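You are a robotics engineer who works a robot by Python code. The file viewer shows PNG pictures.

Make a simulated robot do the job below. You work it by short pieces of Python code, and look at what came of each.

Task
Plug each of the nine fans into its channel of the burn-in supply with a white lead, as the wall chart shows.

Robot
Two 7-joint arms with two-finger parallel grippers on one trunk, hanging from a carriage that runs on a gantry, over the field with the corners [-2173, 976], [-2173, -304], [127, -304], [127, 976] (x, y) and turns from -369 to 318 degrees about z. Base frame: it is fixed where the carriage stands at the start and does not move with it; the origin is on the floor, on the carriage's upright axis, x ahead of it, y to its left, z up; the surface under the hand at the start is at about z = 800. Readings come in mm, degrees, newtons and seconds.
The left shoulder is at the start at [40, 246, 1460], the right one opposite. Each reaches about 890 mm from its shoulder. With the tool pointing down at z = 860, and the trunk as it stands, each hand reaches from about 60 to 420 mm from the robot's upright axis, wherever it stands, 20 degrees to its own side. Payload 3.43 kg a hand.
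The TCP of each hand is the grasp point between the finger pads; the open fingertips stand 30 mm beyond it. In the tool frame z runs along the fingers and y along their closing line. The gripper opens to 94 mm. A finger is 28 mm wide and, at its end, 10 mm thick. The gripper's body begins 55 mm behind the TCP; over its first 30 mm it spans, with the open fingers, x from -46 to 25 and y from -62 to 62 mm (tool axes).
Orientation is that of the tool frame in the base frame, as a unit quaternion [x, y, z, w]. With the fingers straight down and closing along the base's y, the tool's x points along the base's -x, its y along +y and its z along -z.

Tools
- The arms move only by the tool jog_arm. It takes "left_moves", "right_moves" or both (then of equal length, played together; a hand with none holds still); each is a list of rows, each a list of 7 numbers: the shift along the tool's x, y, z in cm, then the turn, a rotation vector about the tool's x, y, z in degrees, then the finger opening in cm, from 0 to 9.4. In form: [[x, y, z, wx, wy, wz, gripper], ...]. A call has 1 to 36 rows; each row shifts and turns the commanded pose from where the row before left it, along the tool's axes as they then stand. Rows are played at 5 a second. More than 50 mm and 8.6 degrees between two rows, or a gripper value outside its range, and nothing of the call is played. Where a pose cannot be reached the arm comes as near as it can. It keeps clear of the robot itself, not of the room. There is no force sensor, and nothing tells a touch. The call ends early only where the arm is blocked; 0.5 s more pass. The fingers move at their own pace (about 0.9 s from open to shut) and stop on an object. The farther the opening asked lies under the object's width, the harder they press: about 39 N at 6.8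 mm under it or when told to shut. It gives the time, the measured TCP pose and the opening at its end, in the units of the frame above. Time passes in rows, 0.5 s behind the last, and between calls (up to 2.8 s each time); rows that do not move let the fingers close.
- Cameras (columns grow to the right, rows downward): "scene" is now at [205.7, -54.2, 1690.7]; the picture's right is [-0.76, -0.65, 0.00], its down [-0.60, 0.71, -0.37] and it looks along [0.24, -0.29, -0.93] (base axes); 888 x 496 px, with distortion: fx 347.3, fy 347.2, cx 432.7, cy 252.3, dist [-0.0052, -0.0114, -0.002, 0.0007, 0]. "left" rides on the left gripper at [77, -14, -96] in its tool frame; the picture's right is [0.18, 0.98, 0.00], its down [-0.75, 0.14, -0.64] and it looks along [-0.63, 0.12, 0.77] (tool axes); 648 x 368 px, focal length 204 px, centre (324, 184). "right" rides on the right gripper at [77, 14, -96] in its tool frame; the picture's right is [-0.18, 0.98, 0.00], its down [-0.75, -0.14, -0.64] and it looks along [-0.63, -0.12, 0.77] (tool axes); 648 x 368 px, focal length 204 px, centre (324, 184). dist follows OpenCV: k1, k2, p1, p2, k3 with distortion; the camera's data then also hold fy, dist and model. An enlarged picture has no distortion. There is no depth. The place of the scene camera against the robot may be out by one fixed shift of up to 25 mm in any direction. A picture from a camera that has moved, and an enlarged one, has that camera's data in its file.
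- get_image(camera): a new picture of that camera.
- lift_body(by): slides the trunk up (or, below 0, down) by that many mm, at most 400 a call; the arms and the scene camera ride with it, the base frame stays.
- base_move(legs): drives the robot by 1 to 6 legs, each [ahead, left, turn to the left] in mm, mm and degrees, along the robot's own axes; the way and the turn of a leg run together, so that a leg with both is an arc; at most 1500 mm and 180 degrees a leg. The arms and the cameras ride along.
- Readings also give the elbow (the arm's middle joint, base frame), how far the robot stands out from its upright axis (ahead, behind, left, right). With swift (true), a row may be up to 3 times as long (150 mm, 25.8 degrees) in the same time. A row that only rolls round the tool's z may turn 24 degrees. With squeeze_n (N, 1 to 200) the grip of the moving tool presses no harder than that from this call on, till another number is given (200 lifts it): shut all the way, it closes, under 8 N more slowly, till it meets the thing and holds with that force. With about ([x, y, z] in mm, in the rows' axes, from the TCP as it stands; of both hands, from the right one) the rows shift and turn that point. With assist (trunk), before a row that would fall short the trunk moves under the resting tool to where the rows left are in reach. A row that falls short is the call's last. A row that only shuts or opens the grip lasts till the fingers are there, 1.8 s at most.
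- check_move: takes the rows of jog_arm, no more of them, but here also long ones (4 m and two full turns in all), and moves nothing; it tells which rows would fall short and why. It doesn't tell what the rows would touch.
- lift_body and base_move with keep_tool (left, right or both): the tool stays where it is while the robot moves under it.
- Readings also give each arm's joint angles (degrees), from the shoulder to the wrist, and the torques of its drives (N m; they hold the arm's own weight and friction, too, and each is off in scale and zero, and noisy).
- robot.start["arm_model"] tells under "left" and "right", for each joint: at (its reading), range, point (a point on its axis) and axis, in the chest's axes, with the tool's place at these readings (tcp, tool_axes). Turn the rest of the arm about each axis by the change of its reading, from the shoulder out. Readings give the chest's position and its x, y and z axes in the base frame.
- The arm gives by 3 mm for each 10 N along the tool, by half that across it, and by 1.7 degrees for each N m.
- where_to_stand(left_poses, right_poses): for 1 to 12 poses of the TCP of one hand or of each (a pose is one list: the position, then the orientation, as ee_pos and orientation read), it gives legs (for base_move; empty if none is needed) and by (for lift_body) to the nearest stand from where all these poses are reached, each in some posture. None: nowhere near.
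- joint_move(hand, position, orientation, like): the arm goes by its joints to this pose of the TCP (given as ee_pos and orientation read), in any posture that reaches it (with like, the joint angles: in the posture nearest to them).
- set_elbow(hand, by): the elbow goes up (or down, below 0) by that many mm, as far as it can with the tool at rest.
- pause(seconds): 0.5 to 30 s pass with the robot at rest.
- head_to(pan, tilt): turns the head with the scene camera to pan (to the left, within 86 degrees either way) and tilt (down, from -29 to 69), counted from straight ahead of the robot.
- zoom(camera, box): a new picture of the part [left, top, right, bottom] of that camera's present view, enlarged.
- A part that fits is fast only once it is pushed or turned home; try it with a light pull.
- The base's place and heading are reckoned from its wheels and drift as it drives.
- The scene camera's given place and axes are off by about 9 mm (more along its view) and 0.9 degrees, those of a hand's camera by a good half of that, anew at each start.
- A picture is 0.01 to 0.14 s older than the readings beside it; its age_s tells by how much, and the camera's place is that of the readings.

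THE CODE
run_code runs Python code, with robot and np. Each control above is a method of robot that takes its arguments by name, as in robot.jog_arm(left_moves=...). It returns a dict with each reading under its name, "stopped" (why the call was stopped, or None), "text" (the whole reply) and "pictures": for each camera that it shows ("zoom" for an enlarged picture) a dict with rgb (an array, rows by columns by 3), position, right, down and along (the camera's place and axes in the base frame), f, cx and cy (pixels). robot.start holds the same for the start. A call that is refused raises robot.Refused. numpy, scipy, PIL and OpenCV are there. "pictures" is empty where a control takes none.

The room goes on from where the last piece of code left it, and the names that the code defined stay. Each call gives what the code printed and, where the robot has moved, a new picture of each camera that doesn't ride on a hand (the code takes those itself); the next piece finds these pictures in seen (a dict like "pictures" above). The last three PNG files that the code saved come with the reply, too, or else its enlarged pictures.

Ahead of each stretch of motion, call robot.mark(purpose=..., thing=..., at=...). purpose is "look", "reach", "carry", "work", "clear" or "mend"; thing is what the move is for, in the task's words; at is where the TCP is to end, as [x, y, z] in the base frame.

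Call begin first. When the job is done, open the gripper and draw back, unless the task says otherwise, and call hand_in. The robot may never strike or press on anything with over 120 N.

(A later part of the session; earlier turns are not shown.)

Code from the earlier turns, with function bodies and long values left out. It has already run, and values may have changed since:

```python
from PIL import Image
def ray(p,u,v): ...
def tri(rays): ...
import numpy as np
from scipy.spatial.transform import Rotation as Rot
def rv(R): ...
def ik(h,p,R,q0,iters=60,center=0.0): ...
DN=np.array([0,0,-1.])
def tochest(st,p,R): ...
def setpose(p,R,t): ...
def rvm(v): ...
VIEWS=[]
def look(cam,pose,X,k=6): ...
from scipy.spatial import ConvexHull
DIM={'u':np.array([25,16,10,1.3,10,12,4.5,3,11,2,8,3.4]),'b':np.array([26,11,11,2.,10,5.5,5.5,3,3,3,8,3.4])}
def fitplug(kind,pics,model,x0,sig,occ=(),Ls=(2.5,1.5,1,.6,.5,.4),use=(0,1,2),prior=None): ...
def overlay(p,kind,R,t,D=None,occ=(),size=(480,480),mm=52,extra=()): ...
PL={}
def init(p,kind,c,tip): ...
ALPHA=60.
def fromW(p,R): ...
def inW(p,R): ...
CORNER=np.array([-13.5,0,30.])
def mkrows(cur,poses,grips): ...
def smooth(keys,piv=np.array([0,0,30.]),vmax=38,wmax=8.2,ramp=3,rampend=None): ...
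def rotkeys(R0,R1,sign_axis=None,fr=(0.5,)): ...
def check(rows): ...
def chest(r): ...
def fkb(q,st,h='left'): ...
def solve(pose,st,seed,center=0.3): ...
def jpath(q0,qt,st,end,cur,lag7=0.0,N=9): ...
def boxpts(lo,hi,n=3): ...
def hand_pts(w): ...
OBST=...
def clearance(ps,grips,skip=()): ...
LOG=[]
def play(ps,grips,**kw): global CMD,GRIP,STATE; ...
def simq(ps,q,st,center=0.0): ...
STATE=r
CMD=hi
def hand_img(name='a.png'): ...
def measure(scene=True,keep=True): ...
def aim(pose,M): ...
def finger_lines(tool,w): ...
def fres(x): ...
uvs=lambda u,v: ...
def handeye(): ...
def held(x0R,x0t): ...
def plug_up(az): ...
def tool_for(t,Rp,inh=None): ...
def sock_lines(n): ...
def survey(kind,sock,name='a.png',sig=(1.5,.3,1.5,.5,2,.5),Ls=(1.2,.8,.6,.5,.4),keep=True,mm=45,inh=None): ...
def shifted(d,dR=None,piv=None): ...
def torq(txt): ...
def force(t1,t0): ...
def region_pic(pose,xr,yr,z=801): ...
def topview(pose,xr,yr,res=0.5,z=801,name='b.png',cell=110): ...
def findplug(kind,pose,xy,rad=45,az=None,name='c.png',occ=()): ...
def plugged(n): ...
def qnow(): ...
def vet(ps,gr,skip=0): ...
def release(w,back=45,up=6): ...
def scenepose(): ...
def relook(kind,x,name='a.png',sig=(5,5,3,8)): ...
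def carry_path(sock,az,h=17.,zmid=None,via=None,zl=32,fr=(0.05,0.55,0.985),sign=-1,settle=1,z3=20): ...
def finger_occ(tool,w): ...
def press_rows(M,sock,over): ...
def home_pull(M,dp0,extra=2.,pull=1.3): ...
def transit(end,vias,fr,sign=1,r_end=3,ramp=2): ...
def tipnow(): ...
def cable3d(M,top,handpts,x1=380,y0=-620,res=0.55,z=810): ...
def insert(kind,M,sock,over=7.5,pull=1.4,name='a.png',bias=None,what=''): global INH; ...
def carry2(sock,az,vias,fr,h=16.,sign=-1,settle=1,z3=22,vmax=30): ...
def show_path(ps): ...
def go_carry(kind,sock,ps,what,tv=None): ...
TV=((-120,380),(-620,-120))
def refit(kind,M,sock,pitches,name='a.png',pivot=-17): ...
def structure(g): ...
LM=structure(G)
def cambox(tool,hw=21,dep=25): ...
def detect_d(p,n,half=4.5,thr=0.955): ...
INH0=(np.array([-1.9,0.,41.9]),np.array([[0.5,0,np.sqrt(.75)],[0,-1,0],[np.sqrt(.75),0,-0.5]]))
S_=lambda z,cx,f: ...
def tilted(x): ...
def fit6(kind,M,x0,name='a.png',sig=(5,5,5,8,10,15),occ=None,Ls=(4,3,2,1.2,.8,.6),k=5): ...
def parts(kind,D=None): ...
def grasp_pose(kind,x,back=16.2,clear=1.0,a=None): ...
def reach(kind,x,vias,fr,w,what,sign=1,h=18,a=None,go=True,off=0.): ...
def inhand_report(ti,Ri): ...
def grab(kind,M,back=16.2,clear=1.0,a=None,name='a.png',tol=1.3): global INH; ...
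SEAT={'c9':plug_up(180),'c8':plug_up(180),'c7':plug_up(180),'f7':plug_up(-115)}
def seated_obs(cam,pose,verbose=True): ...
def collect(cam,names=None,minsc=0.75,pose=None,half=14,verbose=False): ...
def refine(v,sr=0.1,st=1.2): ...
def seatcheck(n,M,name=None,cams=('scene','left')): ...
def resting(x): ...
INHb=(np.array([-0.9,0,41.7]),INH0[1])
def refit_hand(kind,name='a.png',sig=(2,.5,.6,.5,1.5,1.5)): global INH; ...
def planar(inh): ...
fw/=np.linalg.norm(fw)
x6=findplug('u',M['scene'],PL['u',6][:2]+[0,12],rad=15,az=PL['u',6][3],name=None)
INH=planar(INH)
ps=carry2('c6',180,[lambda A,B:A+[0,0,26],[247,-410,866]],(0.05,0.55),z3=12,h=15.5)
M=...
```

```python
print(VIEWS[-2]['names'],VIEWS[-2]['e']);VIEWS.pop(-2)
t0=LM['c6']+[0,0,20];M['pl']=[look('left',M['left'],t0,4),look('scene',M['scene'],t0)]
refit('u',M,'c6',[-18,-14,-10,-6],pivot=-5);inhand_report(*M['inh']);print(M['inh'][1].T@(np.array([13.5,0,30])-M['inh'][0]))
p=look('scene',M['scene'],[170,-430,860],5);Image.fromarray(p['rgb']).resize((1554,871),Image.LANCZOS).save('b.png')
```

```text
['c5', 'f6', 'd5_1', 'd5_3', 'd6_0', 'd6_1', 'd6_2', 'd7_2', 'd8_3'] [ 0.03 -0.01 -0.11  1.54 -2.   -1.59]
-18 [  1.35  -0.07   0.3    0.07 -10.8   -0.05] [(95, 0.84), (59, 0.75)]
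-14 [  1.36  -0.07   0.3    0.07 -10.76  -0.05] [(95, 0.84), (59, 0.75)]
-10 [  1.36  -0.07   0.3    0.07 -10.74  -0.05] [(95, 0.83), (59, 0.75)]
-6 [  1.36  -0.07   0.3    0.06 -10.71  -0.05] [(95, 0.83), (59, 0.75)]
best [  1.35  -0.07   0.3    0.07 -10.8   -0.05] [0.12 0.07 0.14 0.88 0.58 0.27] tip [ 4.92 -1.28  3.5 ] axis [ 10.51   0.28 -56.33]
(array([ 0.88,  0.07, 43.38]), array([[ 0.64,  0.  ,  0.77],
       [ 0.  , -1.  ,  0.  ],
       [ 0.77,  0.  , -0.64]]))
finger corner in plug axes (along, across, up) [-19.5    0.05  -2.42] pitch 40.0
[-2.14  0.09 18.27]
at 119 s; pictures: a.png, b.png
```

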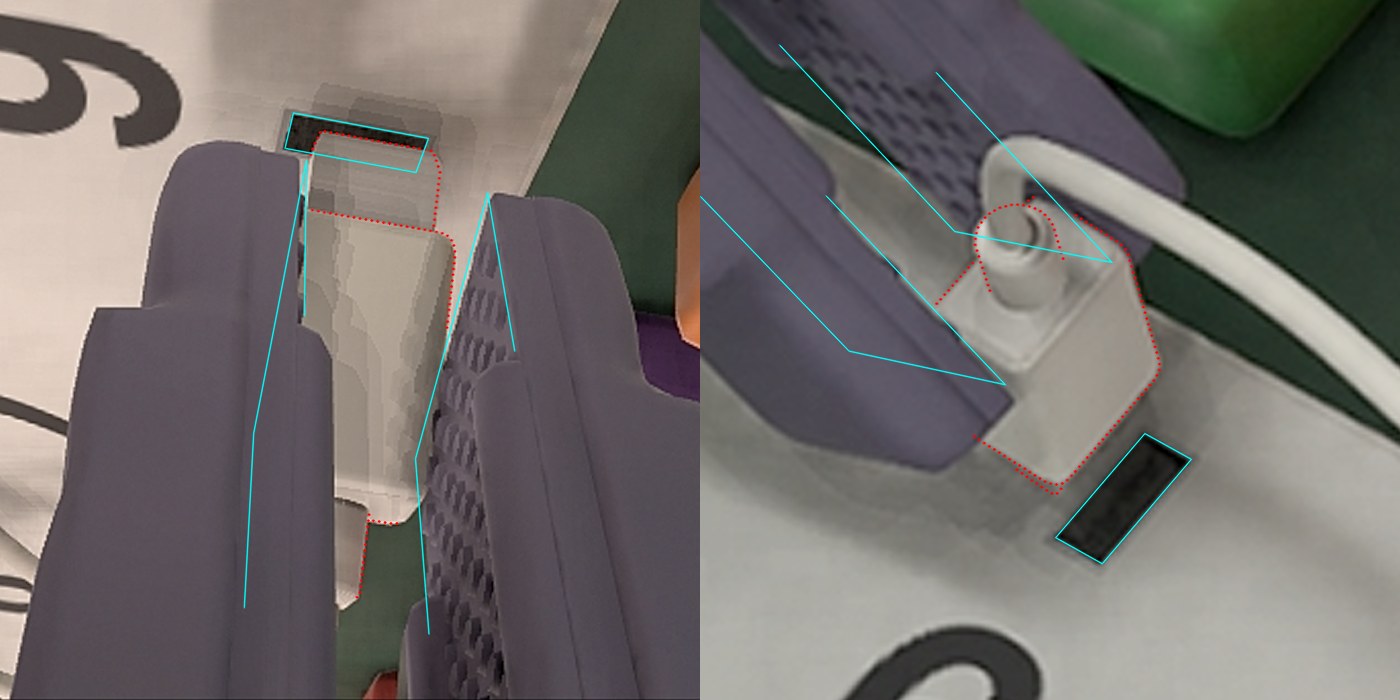

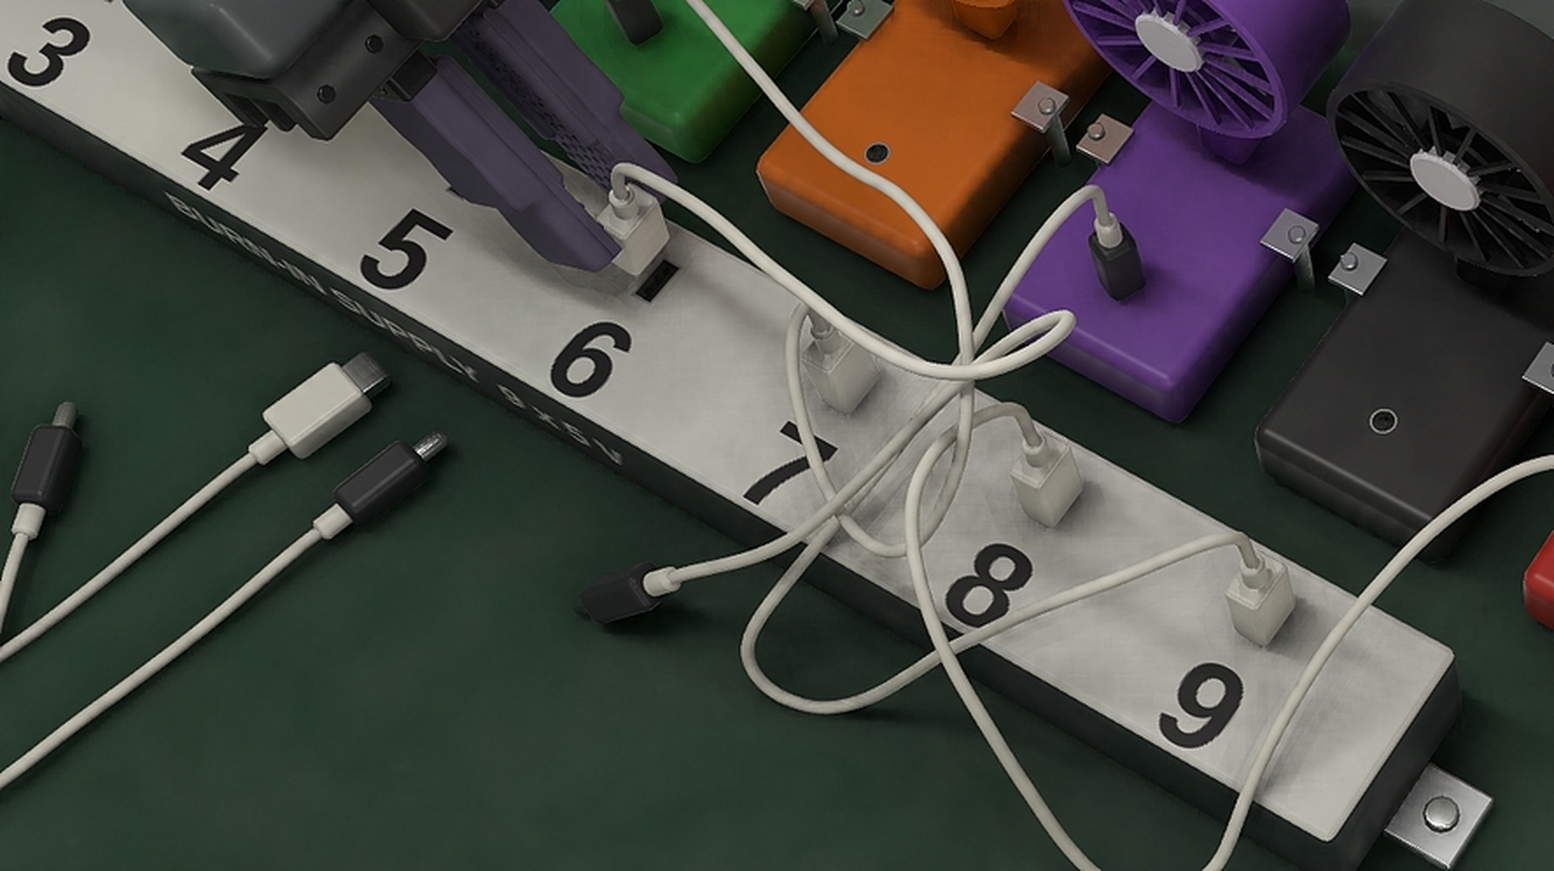

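```python
def survey(kind,sock,name='a.png',sig=(1.5,.3,1.5,.5,3,.5),Ls=(1.8,1.2,.8,.6,.5,.4),keep=False,mm=45,pitches=(0,)):
    M=measure(keep=keep);p,R=M['tool'];ti,Ri=INH;t0=p+R@ti;R0=R@Ri;pv=np.array([-8.,0,3])
    pl=[look('left',M['left'],t0+R0@[-9,0,0],4.6),look('scene',M['scene'],t0)];occ=finger_occ(M['tool'],STATE['left_grip_width']+.8)
    def md(e):
        R1=R0@rvm(e[3:6]);return R1,t0+R0@(pv+e[:3])-R1@pv,None
    surf=ConvexHull(LM[sock]+np.array([[x,y,z] for x in(-30,30) for y in(-30,30) for z in(-20,0.1)])).equations;rs=[]
    for a in pitches:
        e,sd,info=fitplug(kind,pl,md,[0,0,0,0,a,0],sig,occ=occ+[surf],Ls=Ls);rs.append((sum(i[1]*min(i[0],60) for i in info)+(4 if a==0 else 0),e,sd,info))
    _,e,sd,info=max(rs,key=lambda t:t[0]);Rp,tp,_=md(e);tip=tp+Rp[:,0]*DIM[kind][4]
    print('fit',e,sd,info);print('tip - socket',tip-LM[sock],'face - socket',tp-LM[sock],'axis',Rp[:,0]*57.3,'width dir',Rp[:,1]*57.3)
    Image.fromarray(np.hstack([overlay(q,kind,Rp,tp,occ=occ+[surf],size=(650,650),mm=mm+12,extra=sock_lines(sock)) for q in pl])).save(name)
    M.update(Rp=Rp,tp=tp,tip=tip,pl=pl,inh=(R.T@(tp-p),R.T@Rp),e=e);return M
def upright(kind,M,sock,h=3.5,keep=0.5):
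    global INH
    INH=M['inh'];piv=INH[0]+INH[1][:,0]*DIM[kind][4];v=np.cross(M['Rp'][:,0],DN);ang=np.degrees(np.arcsin(np.linalg.norm(v)))-keep;v/=np.linalg.norm(v);d=LM[sock]+[0,0,h]-M['tip']
    fs=(0.3,0.75,1,1) if ang<14 else (0.15,0.45,0.78,1,1);ps=[shifted(d*f+[0,0,1.5*np.sin(np.pi*f)],rvm(v*ang*f),piv) for f in fs]
    if vet(ps,15):
        robot.mark(purpose='mend',thing='stand the tilted plug upright over its socket',at=ps[-1][0].tolist());play(ps,0);return survey(kind,sock)
M=upright('u',M,'c6',h=3.8)
```

```text
4 rows; every row is in reach {'finger': (17.0, 'supply', 3), 'body': (45.0, 'plug_f5', 2), 'cam': (46.1, 'supply', 3)}
t 119.8 stopped None err [ 0.32  1.24 -0.49] [0.2  0.15 0.48] grip 14.6 q [65.1, 44.7, -119.5, 22.7, -57.8, 71.4, -10.9] elbow [212.8, -261.7, 1238.7] chest z 1359.8
landmarks (8, 1.04) (25, 0.49) tool - commanded [ 1.62 -0.6  -2.14] [0.36 0.18 0.3 ]
fit [ 0.03 -0.02  0.06  0.01  0.49 -0.18] [0.08 0.06 0.14 0.48 0.58 0.19] [(111, 0.75), (73, 0.82)]
tip - socket [-0.54  0.66  3.34] face - socket [-0.55  0.68 12.64] axis [  0.07  -0.13 -57.3 ] width dir [-0.26 57.3  -0.13]
at 120 s; pictures: scene, a.png
```

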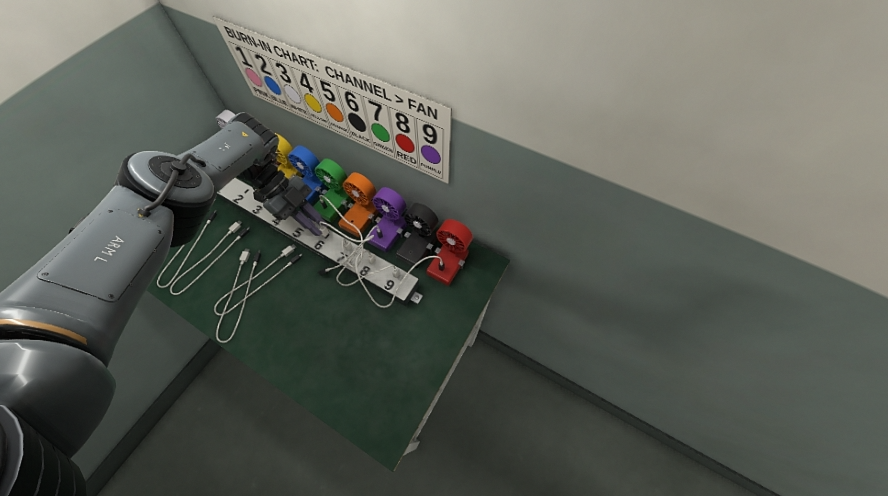

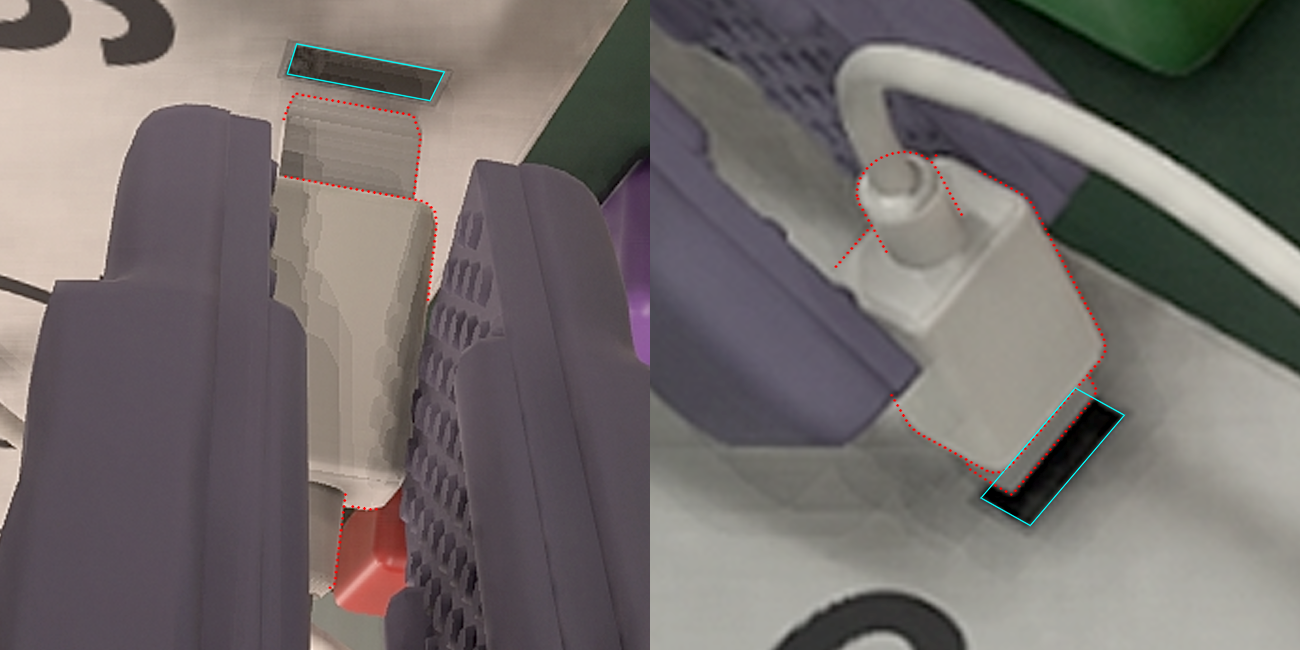

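```python
def insert(kind,M,sock,over=7.5,pull=1.4,name='a.png',bias=None,what=''):
    global INH
    INH=M['inh'];T0_=torq(LOG[-1][1]);dp0=M['dp'].copy()
    fw=M['tool'][1][:,2]*[1,1,0];fw/=np.linalg.norm(fw)
    if bias is None: bias=np.zeros(3) if kind=='u' else -0.55*fw+[0,0,0.3]
    d=-(M['tip']-LM[sock]-bias);h=(M['tp']-LM[sock]-bias)[2];d[2]=0;top=h-9.3
    zs=[top*0.45,top-0.8,top+2.5,top+6.5,h+over*0.45,h+over,h+over,h+over*0.4,h-pull,h-pull]
    ps=[shifted(d*(0.85 if i==0 else 1)+[0,0,-z]+fw*0.09*max(0,z-h+(2 if i<7 else 0))) for i,z in enumerate(zs)]
    c=check(mkrows(CMD,ps,[0]*len(ps)))
    if not c.startswith('every'): print(c);return M
    robot.mark(purpose='work',thing='press the plug home and pull lightly: '+what,at=shifted(d+[0,0,-h])[0].tolist())
    play(ps,0);print('force',force(torq(LOG[-1][1]),T0_))
    M2=survey(kind,sock,name=name,sig=(1,.3,1,.5,1.5,.5),Ls=(1.2,.8,.6,.5,.4));print('give',M2['dp']-dp0);SEAT[sock]=M2['Rp'];return M2
M=insert('u',M,'c6',what='channel 6')
```

```text
t 122.0 stopped None err [-0.12  1.79 -1.35] [ 0.27 -0.36  0.34] grip 14.6 q [63.5, 43.5, -120.6, 20.9, -53.2, 72.7, -7.4] elbow [207.7, -265.0, 1224.3] chest z 1359.4
force [-0.54 -1.66  4.28]
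landmarks (8, 10.49) (26, 0.4) tool - commanded [ 1.37 -0.69 -3.16] [ 0.43 -0.2   0.31]
fit [ 0.04  0.08 -0.09 -0.   -0.01  0.3 ] [0.14 0.08 0.23 0.49 0.9  0.25] [(70, 0.87), (57, 0.63)]
tip - socket [-0.05  0.12 -9.13] face - socket [-0.12  0.08  0.17] axis [  0.46   0.23 -57.3 ] width dir [-0.27 57.3   0.23]
give [-0.25 -0.09 -1.02]
at 122 s; pictures: scene, a.png
```

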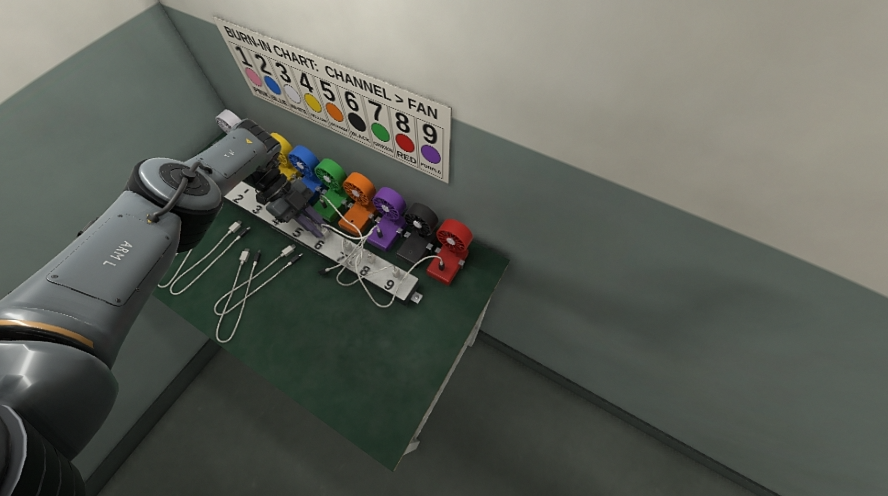

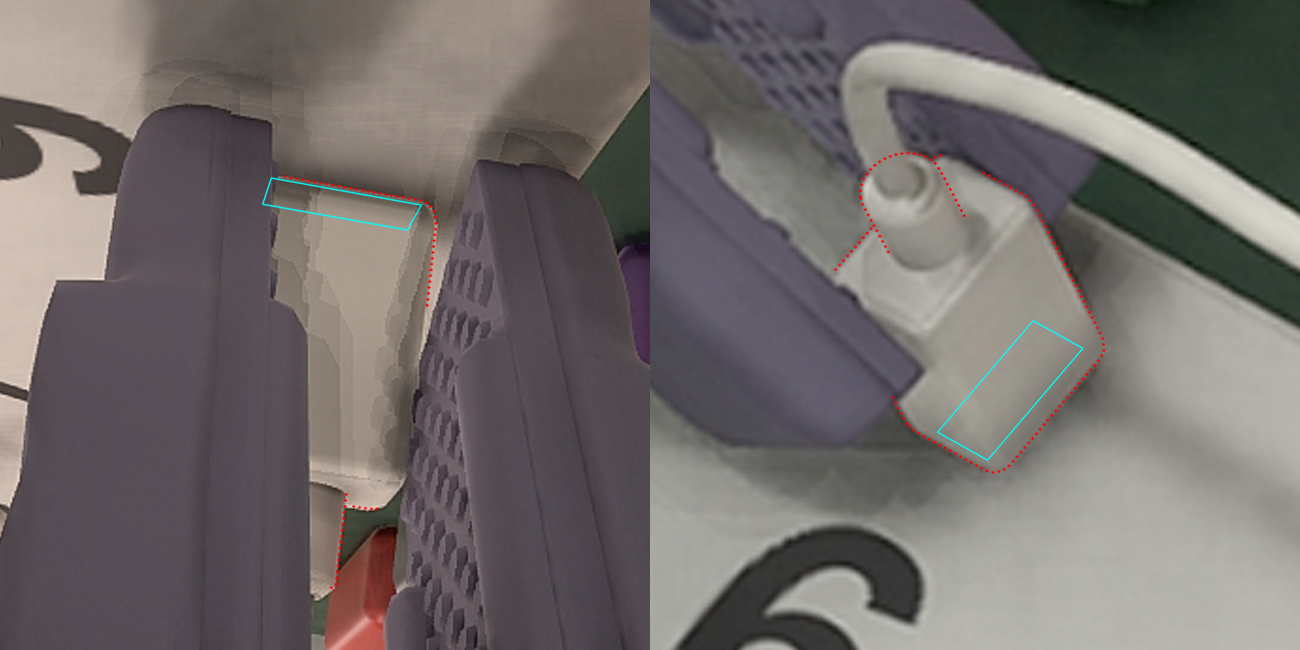

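```python
import inspect
names=['play','vet','smooth','transit','rotkeys','mkrows','check','measure','scenepose','findplug','fit6','tilted','resting','lying','refit_hand','inhand_report','topview','hand_img','look','cable3d','shifted','aim','fromW','tool_for','plug_up','grasp_pose','solve','simq','clearance','leg']
out=''
for n in names:
    try:
        out+=inspect.getsource(globals()[n])+'\n'
    except Exception as e:
        out+=n+' ERR '+str(e)+'\n'
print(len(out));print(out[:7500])
```

```text
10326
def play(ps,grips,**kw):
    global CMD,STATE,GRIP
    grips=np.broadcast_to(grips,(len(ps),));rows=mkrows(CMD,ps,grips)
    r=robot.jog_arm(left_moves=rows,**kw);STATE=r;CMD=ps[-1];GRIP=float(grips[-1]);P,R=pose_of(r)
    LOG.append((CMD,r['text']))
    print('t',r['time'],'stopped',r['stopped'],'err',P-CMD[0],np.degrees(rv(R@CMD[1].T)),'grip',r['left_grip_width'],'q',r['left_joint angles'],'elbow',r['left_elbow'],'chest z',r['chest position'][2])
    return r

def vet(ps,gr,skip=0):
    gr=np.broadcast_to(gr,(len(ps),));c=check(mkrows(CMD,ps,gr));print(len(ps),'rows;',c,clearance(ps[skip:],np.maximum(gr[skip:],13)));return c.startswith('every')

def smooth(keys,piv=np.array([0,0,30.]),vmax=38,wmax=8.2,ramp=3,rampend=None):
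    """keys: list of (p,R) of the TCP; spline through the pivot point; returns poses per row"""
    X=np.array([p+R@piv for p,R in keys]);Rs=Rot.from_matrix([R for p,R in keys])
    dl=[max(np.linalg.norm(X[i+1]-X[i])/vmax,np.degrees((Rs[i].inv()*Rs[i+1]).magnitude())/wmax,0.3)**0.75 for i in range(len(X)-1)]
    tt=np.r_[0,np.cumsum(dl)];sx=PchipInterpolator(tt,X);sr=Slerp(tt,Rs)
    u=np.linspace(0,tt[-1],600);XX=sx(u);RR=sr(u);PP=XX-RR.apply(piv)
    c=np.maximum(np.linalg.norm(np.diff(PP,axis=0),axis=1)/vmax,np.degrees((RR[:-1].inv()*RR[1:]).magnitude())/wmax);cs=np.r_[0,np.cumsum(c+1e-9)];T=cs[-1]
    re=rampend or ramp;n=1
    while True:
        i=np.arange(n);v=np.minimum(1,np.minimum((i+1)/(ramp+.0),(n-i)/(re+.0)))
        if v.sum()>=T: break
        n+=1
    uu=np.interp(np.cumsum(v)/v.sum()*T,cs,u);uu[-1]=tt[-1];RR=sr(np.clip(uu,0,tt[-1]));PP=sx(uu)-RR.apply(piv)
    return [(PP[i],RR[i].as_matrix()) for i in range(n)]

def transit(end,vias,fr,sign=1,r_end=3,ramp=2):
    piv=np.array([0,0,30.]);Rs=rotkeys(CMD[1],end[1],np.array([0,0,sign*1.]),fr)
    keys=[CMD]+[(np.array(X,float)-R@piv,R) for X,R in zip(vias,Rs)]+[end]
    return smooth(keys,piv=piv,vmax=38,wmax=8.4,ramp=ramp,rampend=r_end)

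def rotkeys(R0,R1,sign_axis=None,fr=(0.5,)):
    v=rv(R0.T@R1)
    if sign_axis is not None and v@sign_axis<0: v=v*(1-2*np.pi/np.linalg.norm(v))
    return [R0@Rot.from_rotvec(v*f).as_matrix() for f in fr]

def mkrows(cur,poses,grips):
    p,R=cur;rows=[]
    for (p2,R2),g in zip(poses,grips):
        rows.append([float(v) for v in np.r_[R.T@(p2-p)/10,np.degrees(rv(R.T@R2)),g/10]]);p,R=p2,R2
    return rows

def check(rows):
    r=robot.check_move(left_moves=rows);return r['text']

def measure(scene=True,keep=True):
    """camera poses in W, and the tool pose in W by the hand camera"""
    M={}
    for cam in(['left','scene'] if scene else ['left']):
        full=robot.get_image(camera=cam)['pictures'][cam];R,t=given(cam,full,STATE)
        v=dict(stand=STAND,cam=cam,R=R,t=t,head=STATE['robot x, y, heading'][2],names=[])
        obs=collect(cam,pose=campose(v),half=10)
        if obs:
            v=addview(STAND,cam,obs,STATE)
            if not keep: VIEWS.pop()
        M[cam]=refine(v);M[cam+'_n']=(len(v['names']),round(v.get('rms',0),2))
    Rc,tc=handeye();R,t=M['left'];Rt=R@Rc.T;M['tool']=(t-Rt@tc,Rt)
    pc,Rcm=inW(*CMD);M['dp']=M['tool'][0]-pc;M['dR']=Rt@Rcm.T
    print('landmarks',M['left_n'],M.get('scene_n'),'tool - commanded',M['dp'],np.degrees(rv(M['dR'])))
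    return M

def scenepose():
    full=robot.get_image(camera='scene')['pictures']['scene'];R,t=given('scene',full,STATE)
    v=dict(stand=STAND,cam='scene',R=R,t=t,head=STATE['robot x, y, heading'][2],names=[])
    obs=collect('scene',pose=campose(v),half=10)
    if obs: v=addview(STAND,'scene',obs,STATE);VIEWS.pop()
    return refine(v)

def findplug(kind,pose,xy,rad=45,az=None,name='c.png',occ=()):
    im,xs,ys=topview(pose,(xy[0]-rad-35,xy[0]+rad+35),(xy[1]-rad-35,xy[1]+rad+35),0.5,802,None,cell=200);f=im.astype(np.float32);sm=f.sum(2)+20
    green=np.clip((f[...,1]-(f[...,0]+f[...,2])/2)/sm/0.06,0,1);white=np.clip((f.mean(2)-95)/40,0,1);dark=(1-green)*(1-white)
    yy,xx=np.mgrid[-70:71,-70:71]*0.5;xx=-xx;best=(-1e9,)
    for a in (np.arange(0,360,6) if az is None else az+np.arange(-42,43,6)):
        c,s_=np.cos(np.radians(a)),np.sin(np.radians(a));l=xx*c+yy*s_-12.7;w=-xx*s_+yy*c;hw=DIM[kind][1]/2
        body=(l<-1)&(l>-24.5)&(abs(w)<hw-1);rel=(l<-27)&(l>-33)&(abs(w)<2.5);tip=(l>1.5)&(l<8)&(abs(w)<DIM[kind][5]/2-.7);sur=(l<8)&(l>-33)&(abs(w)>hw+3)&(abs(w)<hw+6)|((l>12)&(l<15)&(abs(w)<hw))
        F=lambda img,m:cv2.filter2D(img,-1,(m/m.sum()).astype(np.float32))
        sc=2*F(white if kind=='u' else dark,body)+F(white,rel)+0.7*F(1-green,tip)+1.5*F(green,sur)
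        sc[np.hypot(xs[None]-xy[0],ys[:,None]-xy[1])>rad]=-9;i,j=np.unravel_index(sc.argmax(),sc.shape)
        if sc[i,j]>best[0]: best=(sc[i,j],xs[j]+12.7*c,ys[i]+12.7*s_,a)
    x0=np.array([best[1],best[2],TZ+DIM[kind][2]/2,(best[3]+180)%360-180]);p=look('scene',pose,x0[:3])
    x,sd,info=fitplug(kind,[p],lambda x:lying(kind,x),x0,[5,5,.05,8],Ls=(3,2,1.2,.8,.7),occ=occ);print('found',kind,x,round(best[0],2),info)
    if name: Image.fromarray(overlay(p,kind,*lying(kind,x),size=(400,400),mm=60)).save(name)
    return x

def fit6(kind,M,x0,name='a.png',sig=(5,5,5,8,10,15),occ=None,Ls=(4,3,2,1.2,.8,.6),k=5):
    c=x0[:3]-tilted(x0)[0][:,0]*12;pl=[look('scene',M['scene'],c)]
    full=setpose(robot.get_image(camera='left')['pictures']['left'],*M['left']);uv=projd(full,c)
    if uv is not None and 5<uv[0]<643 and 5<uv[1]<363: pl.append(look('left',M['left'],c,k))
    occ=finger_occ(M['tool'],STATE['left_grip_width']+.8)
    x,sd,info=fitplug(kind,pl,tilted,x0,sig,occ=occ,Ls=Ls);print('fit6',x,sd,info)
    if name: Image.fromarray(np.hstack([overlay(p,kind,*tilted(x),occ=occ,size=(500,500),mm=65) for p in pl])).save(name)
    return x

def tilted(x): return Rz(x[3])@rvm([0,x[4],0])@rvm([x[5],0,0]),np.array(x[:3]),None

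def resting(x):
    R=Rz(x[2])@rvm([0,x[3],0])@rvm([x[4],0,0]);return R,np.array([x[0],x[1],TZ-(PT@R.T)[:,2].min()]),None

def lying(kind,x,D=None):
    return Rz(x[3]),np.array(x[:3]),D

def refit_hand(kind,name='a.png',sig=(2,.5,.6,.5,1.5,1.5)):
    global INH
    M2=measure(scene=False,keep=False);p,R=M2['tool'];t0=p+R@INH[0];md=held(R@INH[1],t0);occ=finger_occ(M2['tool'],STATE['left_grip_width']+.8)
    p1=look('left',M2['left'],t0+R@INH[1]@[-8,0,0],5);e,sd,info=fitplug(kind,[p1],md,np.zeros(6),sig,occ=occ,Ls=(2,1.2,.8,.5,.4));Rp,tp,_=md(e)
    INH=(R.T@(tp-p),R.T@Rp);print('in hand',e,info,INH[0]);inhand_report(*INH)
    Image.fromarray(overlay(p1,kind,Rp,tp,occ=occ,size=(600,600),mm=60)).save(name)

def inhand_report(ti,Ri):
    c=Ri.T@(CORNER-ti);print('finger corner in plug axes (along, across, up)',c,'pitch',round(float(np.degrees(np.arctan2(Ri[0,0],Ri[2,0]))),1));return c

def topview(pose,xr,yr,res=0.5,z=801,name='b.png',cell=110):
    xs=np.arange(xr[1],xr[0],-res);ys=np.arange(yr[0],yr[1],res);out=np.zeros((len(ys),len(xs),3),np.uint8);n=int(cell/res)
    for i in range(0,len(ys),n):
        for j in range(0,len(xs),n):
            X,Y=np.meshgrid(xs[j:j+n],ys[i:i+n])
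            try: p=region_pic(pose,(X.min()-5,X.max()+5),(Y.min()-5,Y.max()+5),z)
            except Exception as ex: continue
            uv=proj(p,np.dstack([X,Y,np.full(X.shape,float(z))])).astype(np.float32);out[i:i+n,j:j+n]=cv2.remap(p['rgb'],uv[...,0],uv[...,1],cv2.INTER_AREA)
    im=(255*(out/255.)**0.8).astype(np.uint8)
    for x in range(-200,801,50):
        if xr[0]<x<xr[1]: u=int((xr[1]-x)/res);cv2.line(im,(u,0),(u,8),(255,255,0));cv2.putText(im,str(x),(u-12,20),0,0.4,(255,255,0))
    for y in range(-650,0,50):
at 122 s; pictures: none, as the robot has not moved
```

```python
print(CMD, STATE['left_joint angles'])
release(27,back=60);plugged('c6')
M=measure(keep=False)
seatcheck('c6',M,'a.png');hand_img('b.png');topview(M['scene'],*TV,0.55,name='c.png',z=810);print(TV)
```

```text
(array([ 271.92, -457.49,  875.25]), array([[ 0.77,  0.  , -0.63],
       [-0.  , -1.  , -0.  ],
       [-0.63,  0.  , -0.77]])) [63.5, 43.5, -120.6, 20.9, -53.2, 72.7, -7.4]
t 123.7 stopped None err [ 0.71  1.26 -1.31] [-0.02  0.15  0.2 ] grip 27.0 q [70.9, 47.2, -130.5, 23.1, -53.0, 79.5, -7.1] elbow [226.1, -260.3, 1256.8] chest z 1359.8
landmarks (8, 1.14) (30, 0.44) tool - commanded [ 1.72 -0.45 -1.96] [0.13 0.13 0.35]
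seat c6 [ 0.01  0.05  0.2  -0.39 -0.38  0.22] sd z 0.15 [(70, 0.27), (172, 0.55)]
((-120, 380), (-620, -120))
at 124 s; pictures: scene, a.png, b.png, c.png
```

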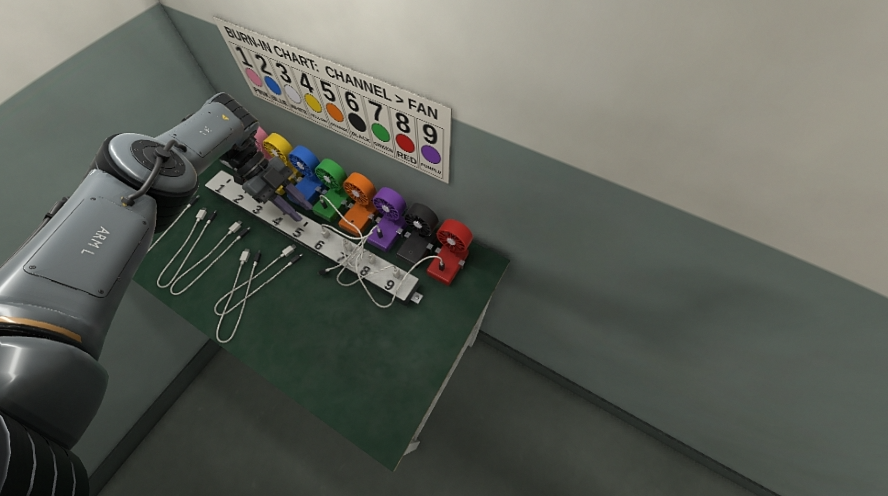

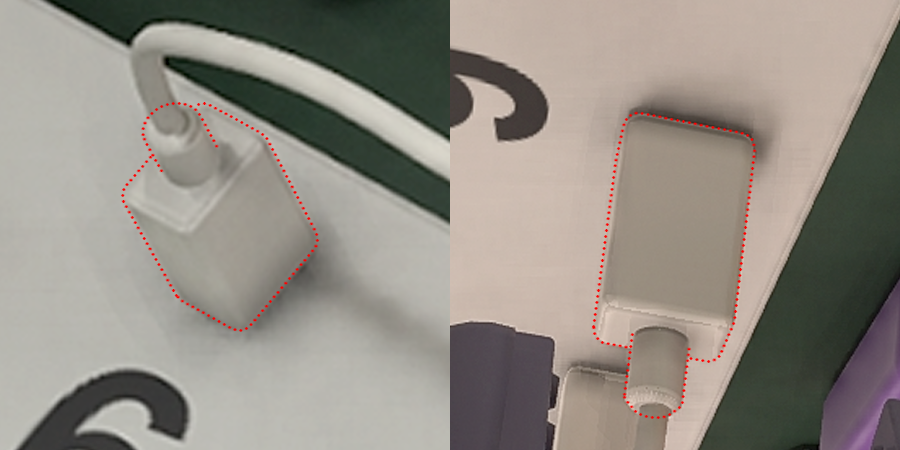

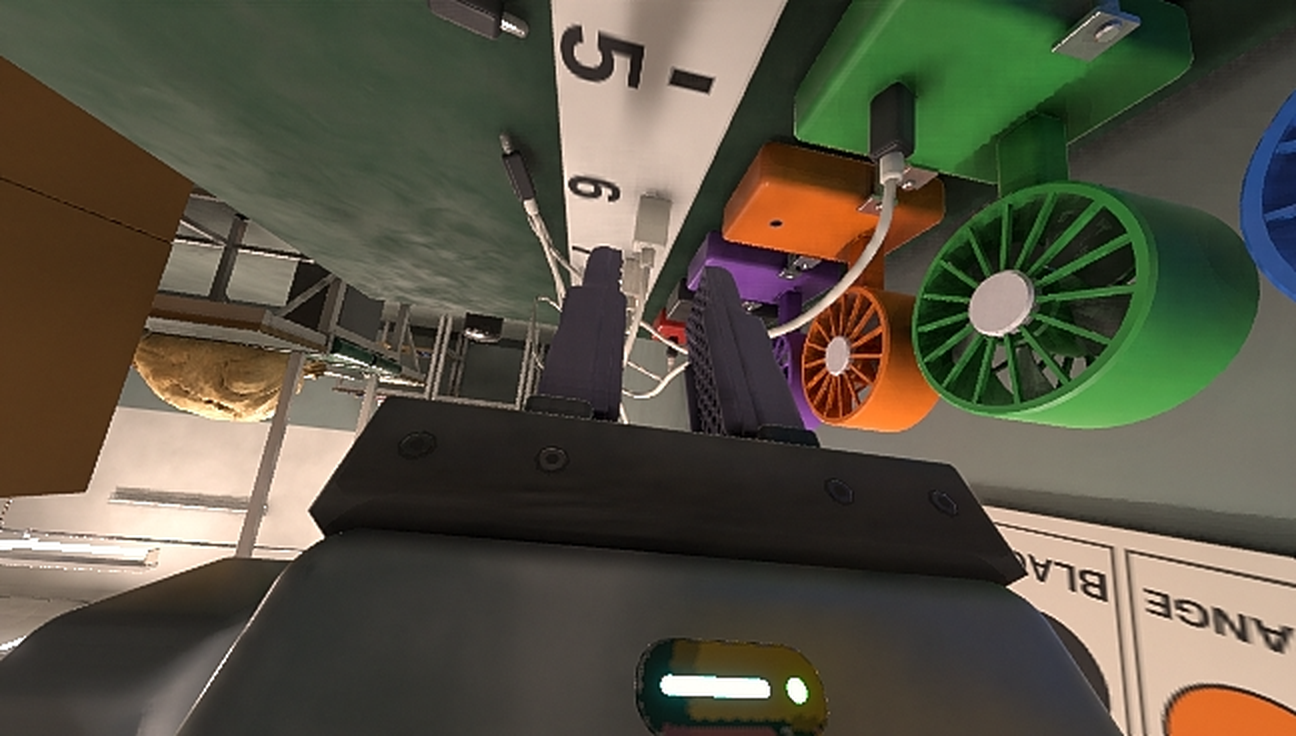

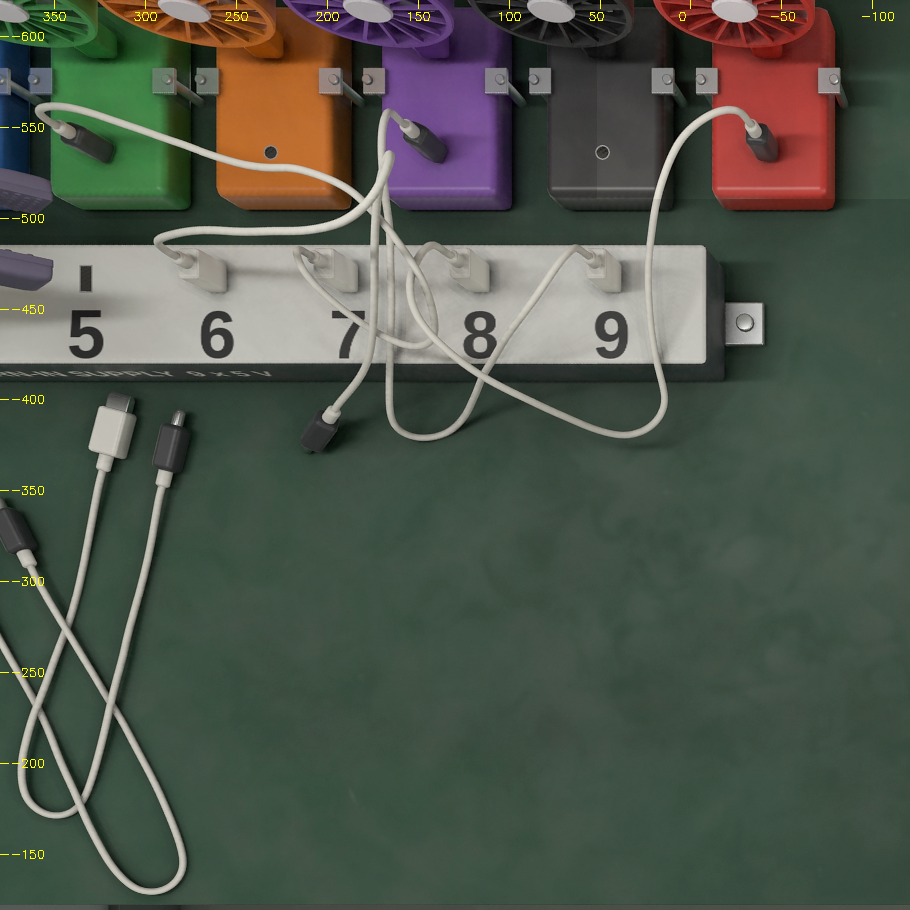

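```python
c0=np.array([203,-378,812.])
pS=look('scene',M['scene'],c0,6);pH=look('left',M['left'],c0,6)
Image.fromarray(np.hstack([np.array(Image.fromarray(p['rgb']).resize((900,int(900*p['rgb'].shape[0]/p['rgb'].shape[1])))) [:500] for p in (pS,pH)])).save('b.png')
print(pS['rgb'].shape,pH['rgb'].shape)
print(DIM,INHb,INH0,CORNER,ALPHA)
full=setpose(robot.get_image(camera='left')['pictures']['left'],*M['left'])
fs=setpose(robot.get_image(camera='scene')['pictures']['scene'],*M['scene'])
# rough: tip and back end
for nm,(uh,vh),(ut,vt) in (('front',(511/2,153/2),(311,447)),('back',(527/2,200/2),(328,418))):
    X=np.array([380-ut*.55,-620+vt*.55,810]);o=M['scene'][1]
    print(nm,tri([ray(full,uh,vh),(o,(X-o)/np.linalg.norm(X-o))]))
```

```text
(498, 888, 3) (368, 648, 3)
{'u': array([25.6 , 16.  , 11.  ,  1.7 ,  9.3 , 12.  ,  4.6 ,  2.6 , 10.7 ,  1.8 ,  8.8 ,  3.48]), 'b': array([25.3 , 11.6 , 11.8 ,  2.4 ,  9.55,  5.5 ,  5.5 ,  2.4 ,  3.25,  3.  ,  9.  ,  3.49])} (array([-0.9,  0. , 41.7]), array([[ 0.5 ,  0.  ,  0.87],
       [ 0.  , -1.  ,  0.  ],
       [ 0.87,  0.  , -0.5 ]])) (array([-1.9,  0. , 41.9]), array([[ 0.5 ,  0.  ,  0.87],
       [ 0.  , -1.  ,  0.  ],
       [ 0.87,  0.  , -0.5 ]])) [-13.5   0.   30. ] 60.0
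front (array([ 213.06, -377.29,  801.87]), [1.5449725176706255, 1.5449725176707279])
back (array([ 195.13, -388.11,  818.23]), [0.1435889647020668, 0.14358896470210605])
at 124 s; pictures: b.png
```

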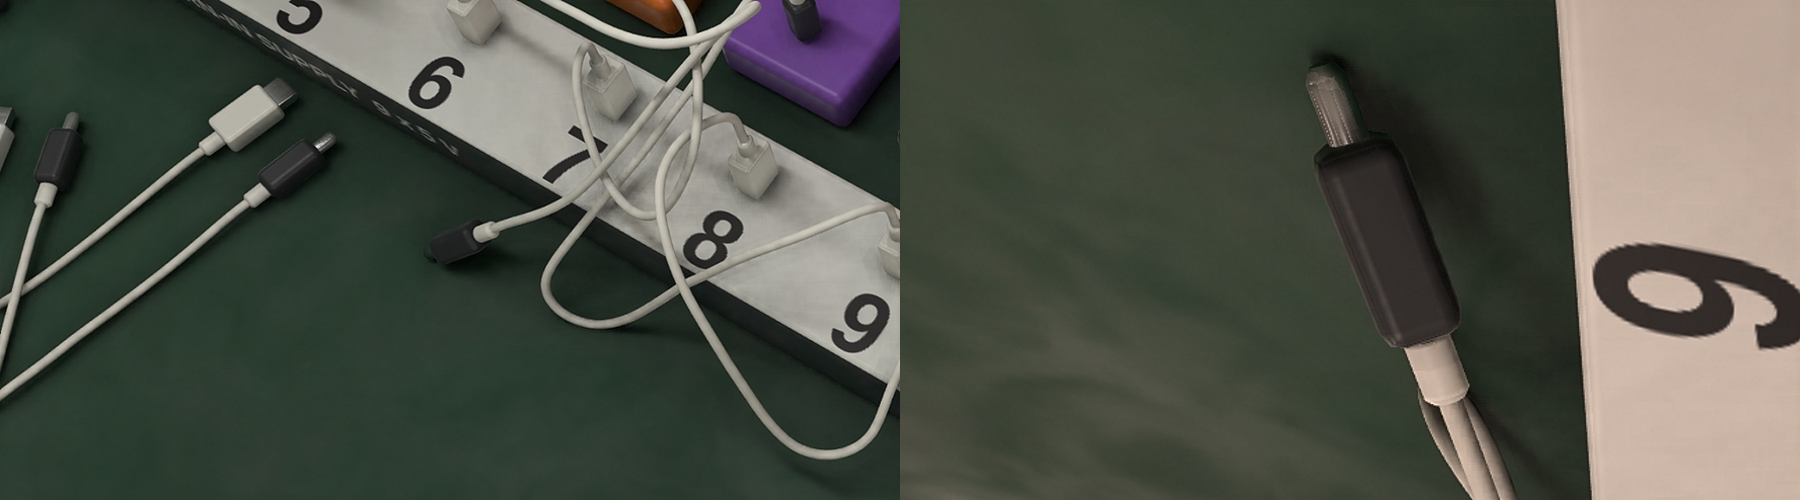

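```python
f=np.array([213.06,-377.29,801.87]);b=np.array([195.13,-388.11,818.23]);u=(f-b)/np.linalg.norm(f-b)
az=np.degrees(np.arctan2(u[1],u[0]));pi_=np.degrees(np.arcsin(-u[2]));print(az,pi_)
res=[]
pl=[look('scene',M['scene'],c0,6),look('left',M['left'],c0,6)]
for ro in(-40,-20,0,20,40):
    x,sd,info=fitplug('b',pl,tilted,np.r_[f,az,pi_,ro],(5,5,5,8,10,15),occ=[],Ls=(3,2,1.2,.8,.6,.5));print(ro,x,sd,info);res.append((sum(i[1] for i in info),x))
xb=max(res,key=lambda t:t[0])[1]
Image.fromarray(np.hstack([overlay(p,'b',*tilted(xb),size=(600,600),mm=65) for p in pl])).save('a.png')
Rp,tp,_=tilted(xb);print('tip',tp+Rp[:,0]*9.55)
```

```text
31.109212706763078 37.997458560973236
-40 [ 213.47 -378.38  802.1    29.1    36.42  -51.85] [0.18 0.08 0.16 0.49 0.53 0.97] [(74, 0.81), (208, 0.86)]
-20 [ 213.46 -378.38  802.09   29.11   36.45  -51.68] [0.18 0.08 0.16 0.49 0.53 0.97] [(74, 0.81), (208, 0.86)]
0 [ 213.46 -378.41  802.03   29.22   36.46   33.04] [0.17 0.08 0.15 0.47 0.5  0.92] [(75, 0.79), (208, 0.87)]
20 [ 213.45 -378.41  802.03   29.24   36.47   33.14] [0.17 0.08 0.15 0.47 0.5  0.91] [(75, 0.77), (208, 0.88)]
40 [ 213.45 -378.38  802.08   29.11   36.46   39.48] [0.18 0.08 0.15 0.48 0.52 0.98] [(75, 0.83), (208, 0.9)]
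tip [ 220.16 -374.64  796.41]
at 124 s; pictures: a.png
```

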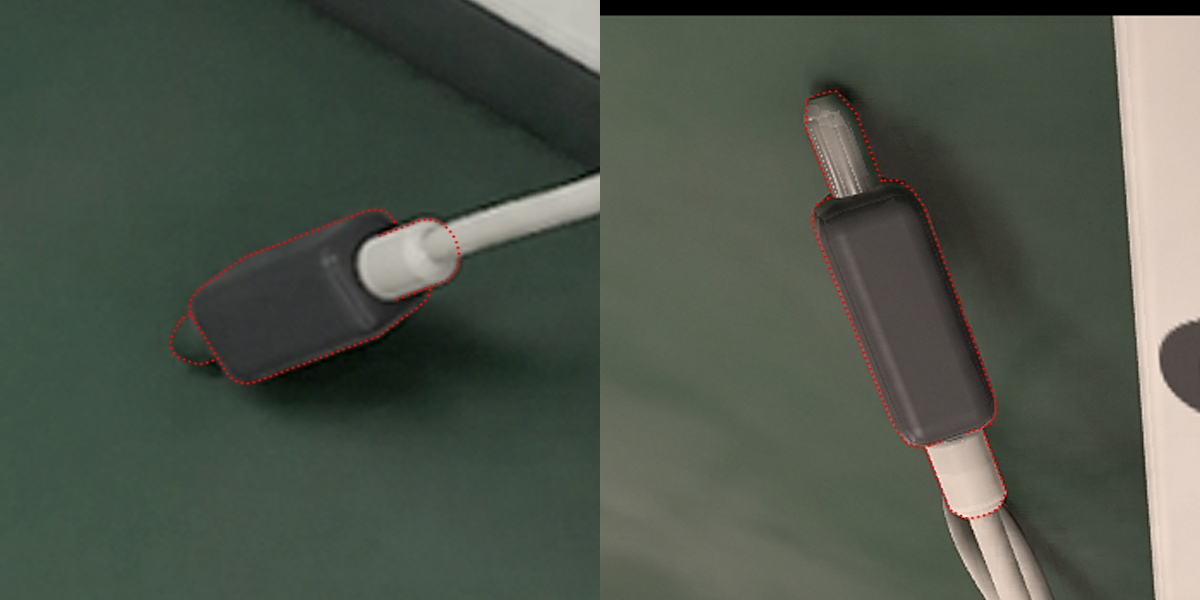

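```python
xb=np.array([213.46,-378.39,802.06,29.15,36.45,38.]);Rp,tp,_=tilted(xb)
q0=np.array(STATE['left_joint angles'])
print(OBST.keys())
G={}
for k in range(4):
    g=tool_for(tp,Rp@rvm([90*k,0,0]),INHb);G[k]=g;gb=fromW(*g)
    sol=solve(gb,STATE,q0)
    print(k,'tcp',g[0],'z',g[1][:,2],'x',g[1][:,0],'y',g[1][:,1],'cam',g[0]+g[1]@[77,-14,-96]);print('   ',clearance([gb],[24]),sol[0].round(),sol[1], 'rot from now',np.degrees(rv(CMD[1].T@gb[1])))
for az in(-70,-90,-110,-130):
    e=fromW(*tool_for(LM['f8'],plug_up(az),INHb));sol=solve(e,STATE,q0);print(az,sol[0].round(),sol[1],clearance([e],[13]))
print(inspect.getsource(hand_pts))
```

```text
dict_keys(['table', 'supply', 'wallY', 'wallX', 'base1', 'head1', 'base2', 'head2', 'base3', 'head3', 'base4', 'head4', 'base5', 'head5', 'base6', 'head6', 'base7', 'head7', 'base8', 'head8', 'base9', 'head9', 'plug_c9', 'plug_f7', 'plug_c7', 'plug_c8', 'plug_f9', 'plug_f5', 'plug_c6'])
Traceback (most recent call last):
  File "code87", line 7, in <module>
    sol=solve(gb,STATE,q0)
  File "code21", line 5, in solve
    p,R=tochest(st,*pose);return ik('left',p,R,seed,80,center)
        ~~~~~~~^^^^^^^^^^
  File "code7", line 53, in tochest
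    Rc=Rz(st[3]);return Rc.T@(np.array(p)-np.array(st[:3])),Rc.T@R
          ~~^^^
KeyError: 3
at 124 s; pictures: none, as the robot has not moved
```

```python
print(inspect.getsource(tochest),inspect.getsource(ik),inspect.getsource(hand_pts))
print(STATE['chest position'],STATE['robot x, y, heading'])
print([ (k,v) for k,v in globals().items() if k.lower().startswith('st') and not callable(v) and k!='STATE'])
```

```text
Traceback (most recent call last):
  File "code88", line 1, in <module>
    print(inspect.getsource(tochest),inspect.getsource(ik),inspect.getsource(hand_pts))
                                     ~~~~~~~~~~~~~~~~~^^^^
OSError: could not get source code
at 124 s; pictures: none, as the robot has not moved
```

```python
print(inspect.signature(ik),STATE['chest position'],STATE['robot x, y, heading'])
def stnow(): return (*STATE['chest position'],STATE['robot x, y, heading'][2])
print(solve(CMD,stnow(),q0,0.0),q0)
for k in range(4):
    g=tool_for(tp,Rp@rvm([90*k,0,0]),INHb);G[k]=g;gb=fromW(*g)
    sol=solve(gb,stnow(),q0)
    print(k,'tcp',g[0],'z',g[1][:,2],'x',g[1][:,0],'y',g[1][:,1],'cam',g[0]+g[1]@[77,-14,-96]);print('   ',clearance([gb],[24]),sol[0].round(),sol[1], 'rot from now',np.degrees(rv(CMD[1].T@gb[1])))
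for az in(-70,-90,-110,-130):
    e=fromW(*tool_for(LM['f8'],plug_up(az),INHb));sol=solve(e,stnow(),q0);print(az,sol[0].round(),sol[1],clearance([e],[13]))
```

```text
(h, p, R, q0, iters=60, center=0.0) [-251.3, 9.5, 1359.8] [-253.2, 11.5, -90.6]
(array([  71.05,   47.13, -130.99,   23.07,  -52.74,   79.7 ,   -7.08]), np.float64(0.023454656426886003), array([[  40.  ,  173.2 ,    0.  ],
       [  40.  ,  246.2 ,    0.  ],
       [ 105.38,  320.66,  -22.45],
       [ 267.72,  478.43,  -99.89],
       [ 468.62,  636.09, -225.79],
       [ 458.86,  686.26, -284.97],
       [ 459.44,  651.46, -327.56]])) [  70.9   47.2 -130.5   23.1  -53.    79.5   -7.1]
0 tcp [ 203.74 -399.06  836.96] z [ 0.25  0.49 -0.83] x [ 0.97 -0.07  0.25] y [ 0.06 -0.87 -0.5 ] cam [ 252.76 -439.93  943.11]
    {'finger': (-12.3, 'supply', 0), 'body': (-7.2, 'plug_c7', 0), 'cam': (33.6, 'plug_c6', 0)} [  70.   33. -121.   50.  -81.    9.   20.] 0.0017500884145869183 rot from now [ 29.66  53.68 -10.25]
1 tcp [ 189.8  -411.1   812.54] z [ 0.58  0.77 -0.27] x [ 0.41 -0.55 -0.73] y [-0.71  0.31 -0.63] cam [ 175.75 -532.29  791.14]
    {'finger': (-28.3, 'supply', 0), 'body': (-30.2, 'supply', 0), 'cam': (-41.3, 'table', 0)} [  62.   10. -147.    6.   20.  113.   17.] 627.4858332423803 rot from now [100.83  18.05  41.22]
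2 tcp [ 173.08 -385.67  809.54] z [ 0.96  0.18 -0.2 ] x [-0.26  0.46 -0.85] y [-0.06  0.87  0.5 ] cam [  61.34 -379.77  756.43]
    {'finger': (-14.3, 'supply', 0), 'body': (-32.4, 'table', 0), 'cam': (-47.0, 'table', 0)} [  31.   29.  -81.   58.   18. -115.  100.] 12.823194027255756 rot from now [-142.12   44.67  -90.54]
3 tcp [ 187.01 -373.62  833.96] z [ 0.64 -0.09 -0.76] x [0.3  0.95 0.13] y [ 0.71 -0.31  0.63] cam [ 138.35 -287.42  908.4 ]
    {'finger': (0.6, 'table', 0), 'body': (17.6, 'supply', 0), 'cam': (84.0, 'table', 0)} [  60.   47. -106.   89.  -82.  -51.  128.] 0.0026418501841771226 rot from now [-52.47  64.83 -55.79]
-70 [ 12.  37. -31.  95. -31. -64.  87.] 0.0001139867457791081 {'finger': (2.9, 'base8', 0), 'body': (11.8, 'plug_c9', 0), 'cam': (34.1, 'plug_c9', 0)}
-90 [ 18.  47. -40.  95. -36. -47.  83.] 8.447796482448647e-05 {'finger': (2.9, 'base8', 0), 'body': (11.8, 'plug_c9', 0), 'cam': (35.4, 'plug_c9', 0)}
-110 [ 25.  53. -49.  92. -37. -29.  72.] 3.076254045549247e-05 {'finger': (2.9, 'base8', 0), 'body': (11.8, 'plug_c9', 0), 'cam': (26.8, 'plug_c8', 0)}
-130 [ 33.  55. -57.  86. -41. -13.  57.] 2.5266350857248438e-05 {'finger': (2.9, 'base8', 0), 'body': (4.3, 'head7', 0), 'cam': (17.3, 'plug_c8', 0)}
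at 124 s; pictures: none, as the robot has not moved
```

```python
g=G[3];hov=(g[0]-g[1][:,2]*45,g[1]);end=fromW(*hov)
B=end[0]+end[1]@[0,0,30.];A=CMD[0]+CMD[1]@[0,0,30.];print(A,B)
v=rv(CMD[1].T@end[1]);Rs=[CMD[1]@Rot.from_rotvec(v*f).as_matrix() for f in(0.3,0.85)]
piv=np.array([0,0,30.])
keys=[CMD,(np.array([268,-392,915.])-Rs[0]@piv,Rs[0]),(np.array([180,-352,885.])-Rs[1]@piv,Rs[1]),end]
ps=smooth(keys,piv=piv,vmax=34,wmax=8.4,ramp=2,rampend=3)+[end]
print([(p+R@piv).round().astype(int).tolist() for p,R in ps])
vet(ps,23);print(simq(ps,q0,stnow()).round()[::3])
print(M['scene'][1])
```

```text
[ 290.91 -457.38  904.48] [ 179.07 -371.54  848.03]
[[289, -447, 907], [284, -426, 911], [278, -409, 914], [270, -395, 915], [261, -386, 915], [247, -377, 913], [230, -369, 909], [213, -363, 905], [197, -357, 899], [186, -354, 893], [180, -352, 886], [179, -357, 871], [179, -366, 856], [179, -372, 848], [179, -372, 848]]
15 rows; every row is in reach {'finger': (30.0, 'supply', 13), 'body': (39.2, 'supply', 14), 'cam': (96.6, 'supply', 0)}
[[  71.   52. -115.   28.  -69.   63.  -18.    0.]
 [  19.   85.  -45.   89.  -52.   14.   22.    0.]
 [  14.   89.  -46.  113.  -44.  -18.   52.    0.]
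 [  20.   69.  -46.  117.  -79.  -54.   90.    0.]
 [  75.   44. -123.  101.  -84.  -42.  141.    2.]]
[-219.75 -218.06 1577.51]
at 124 s; pictures: scene
```

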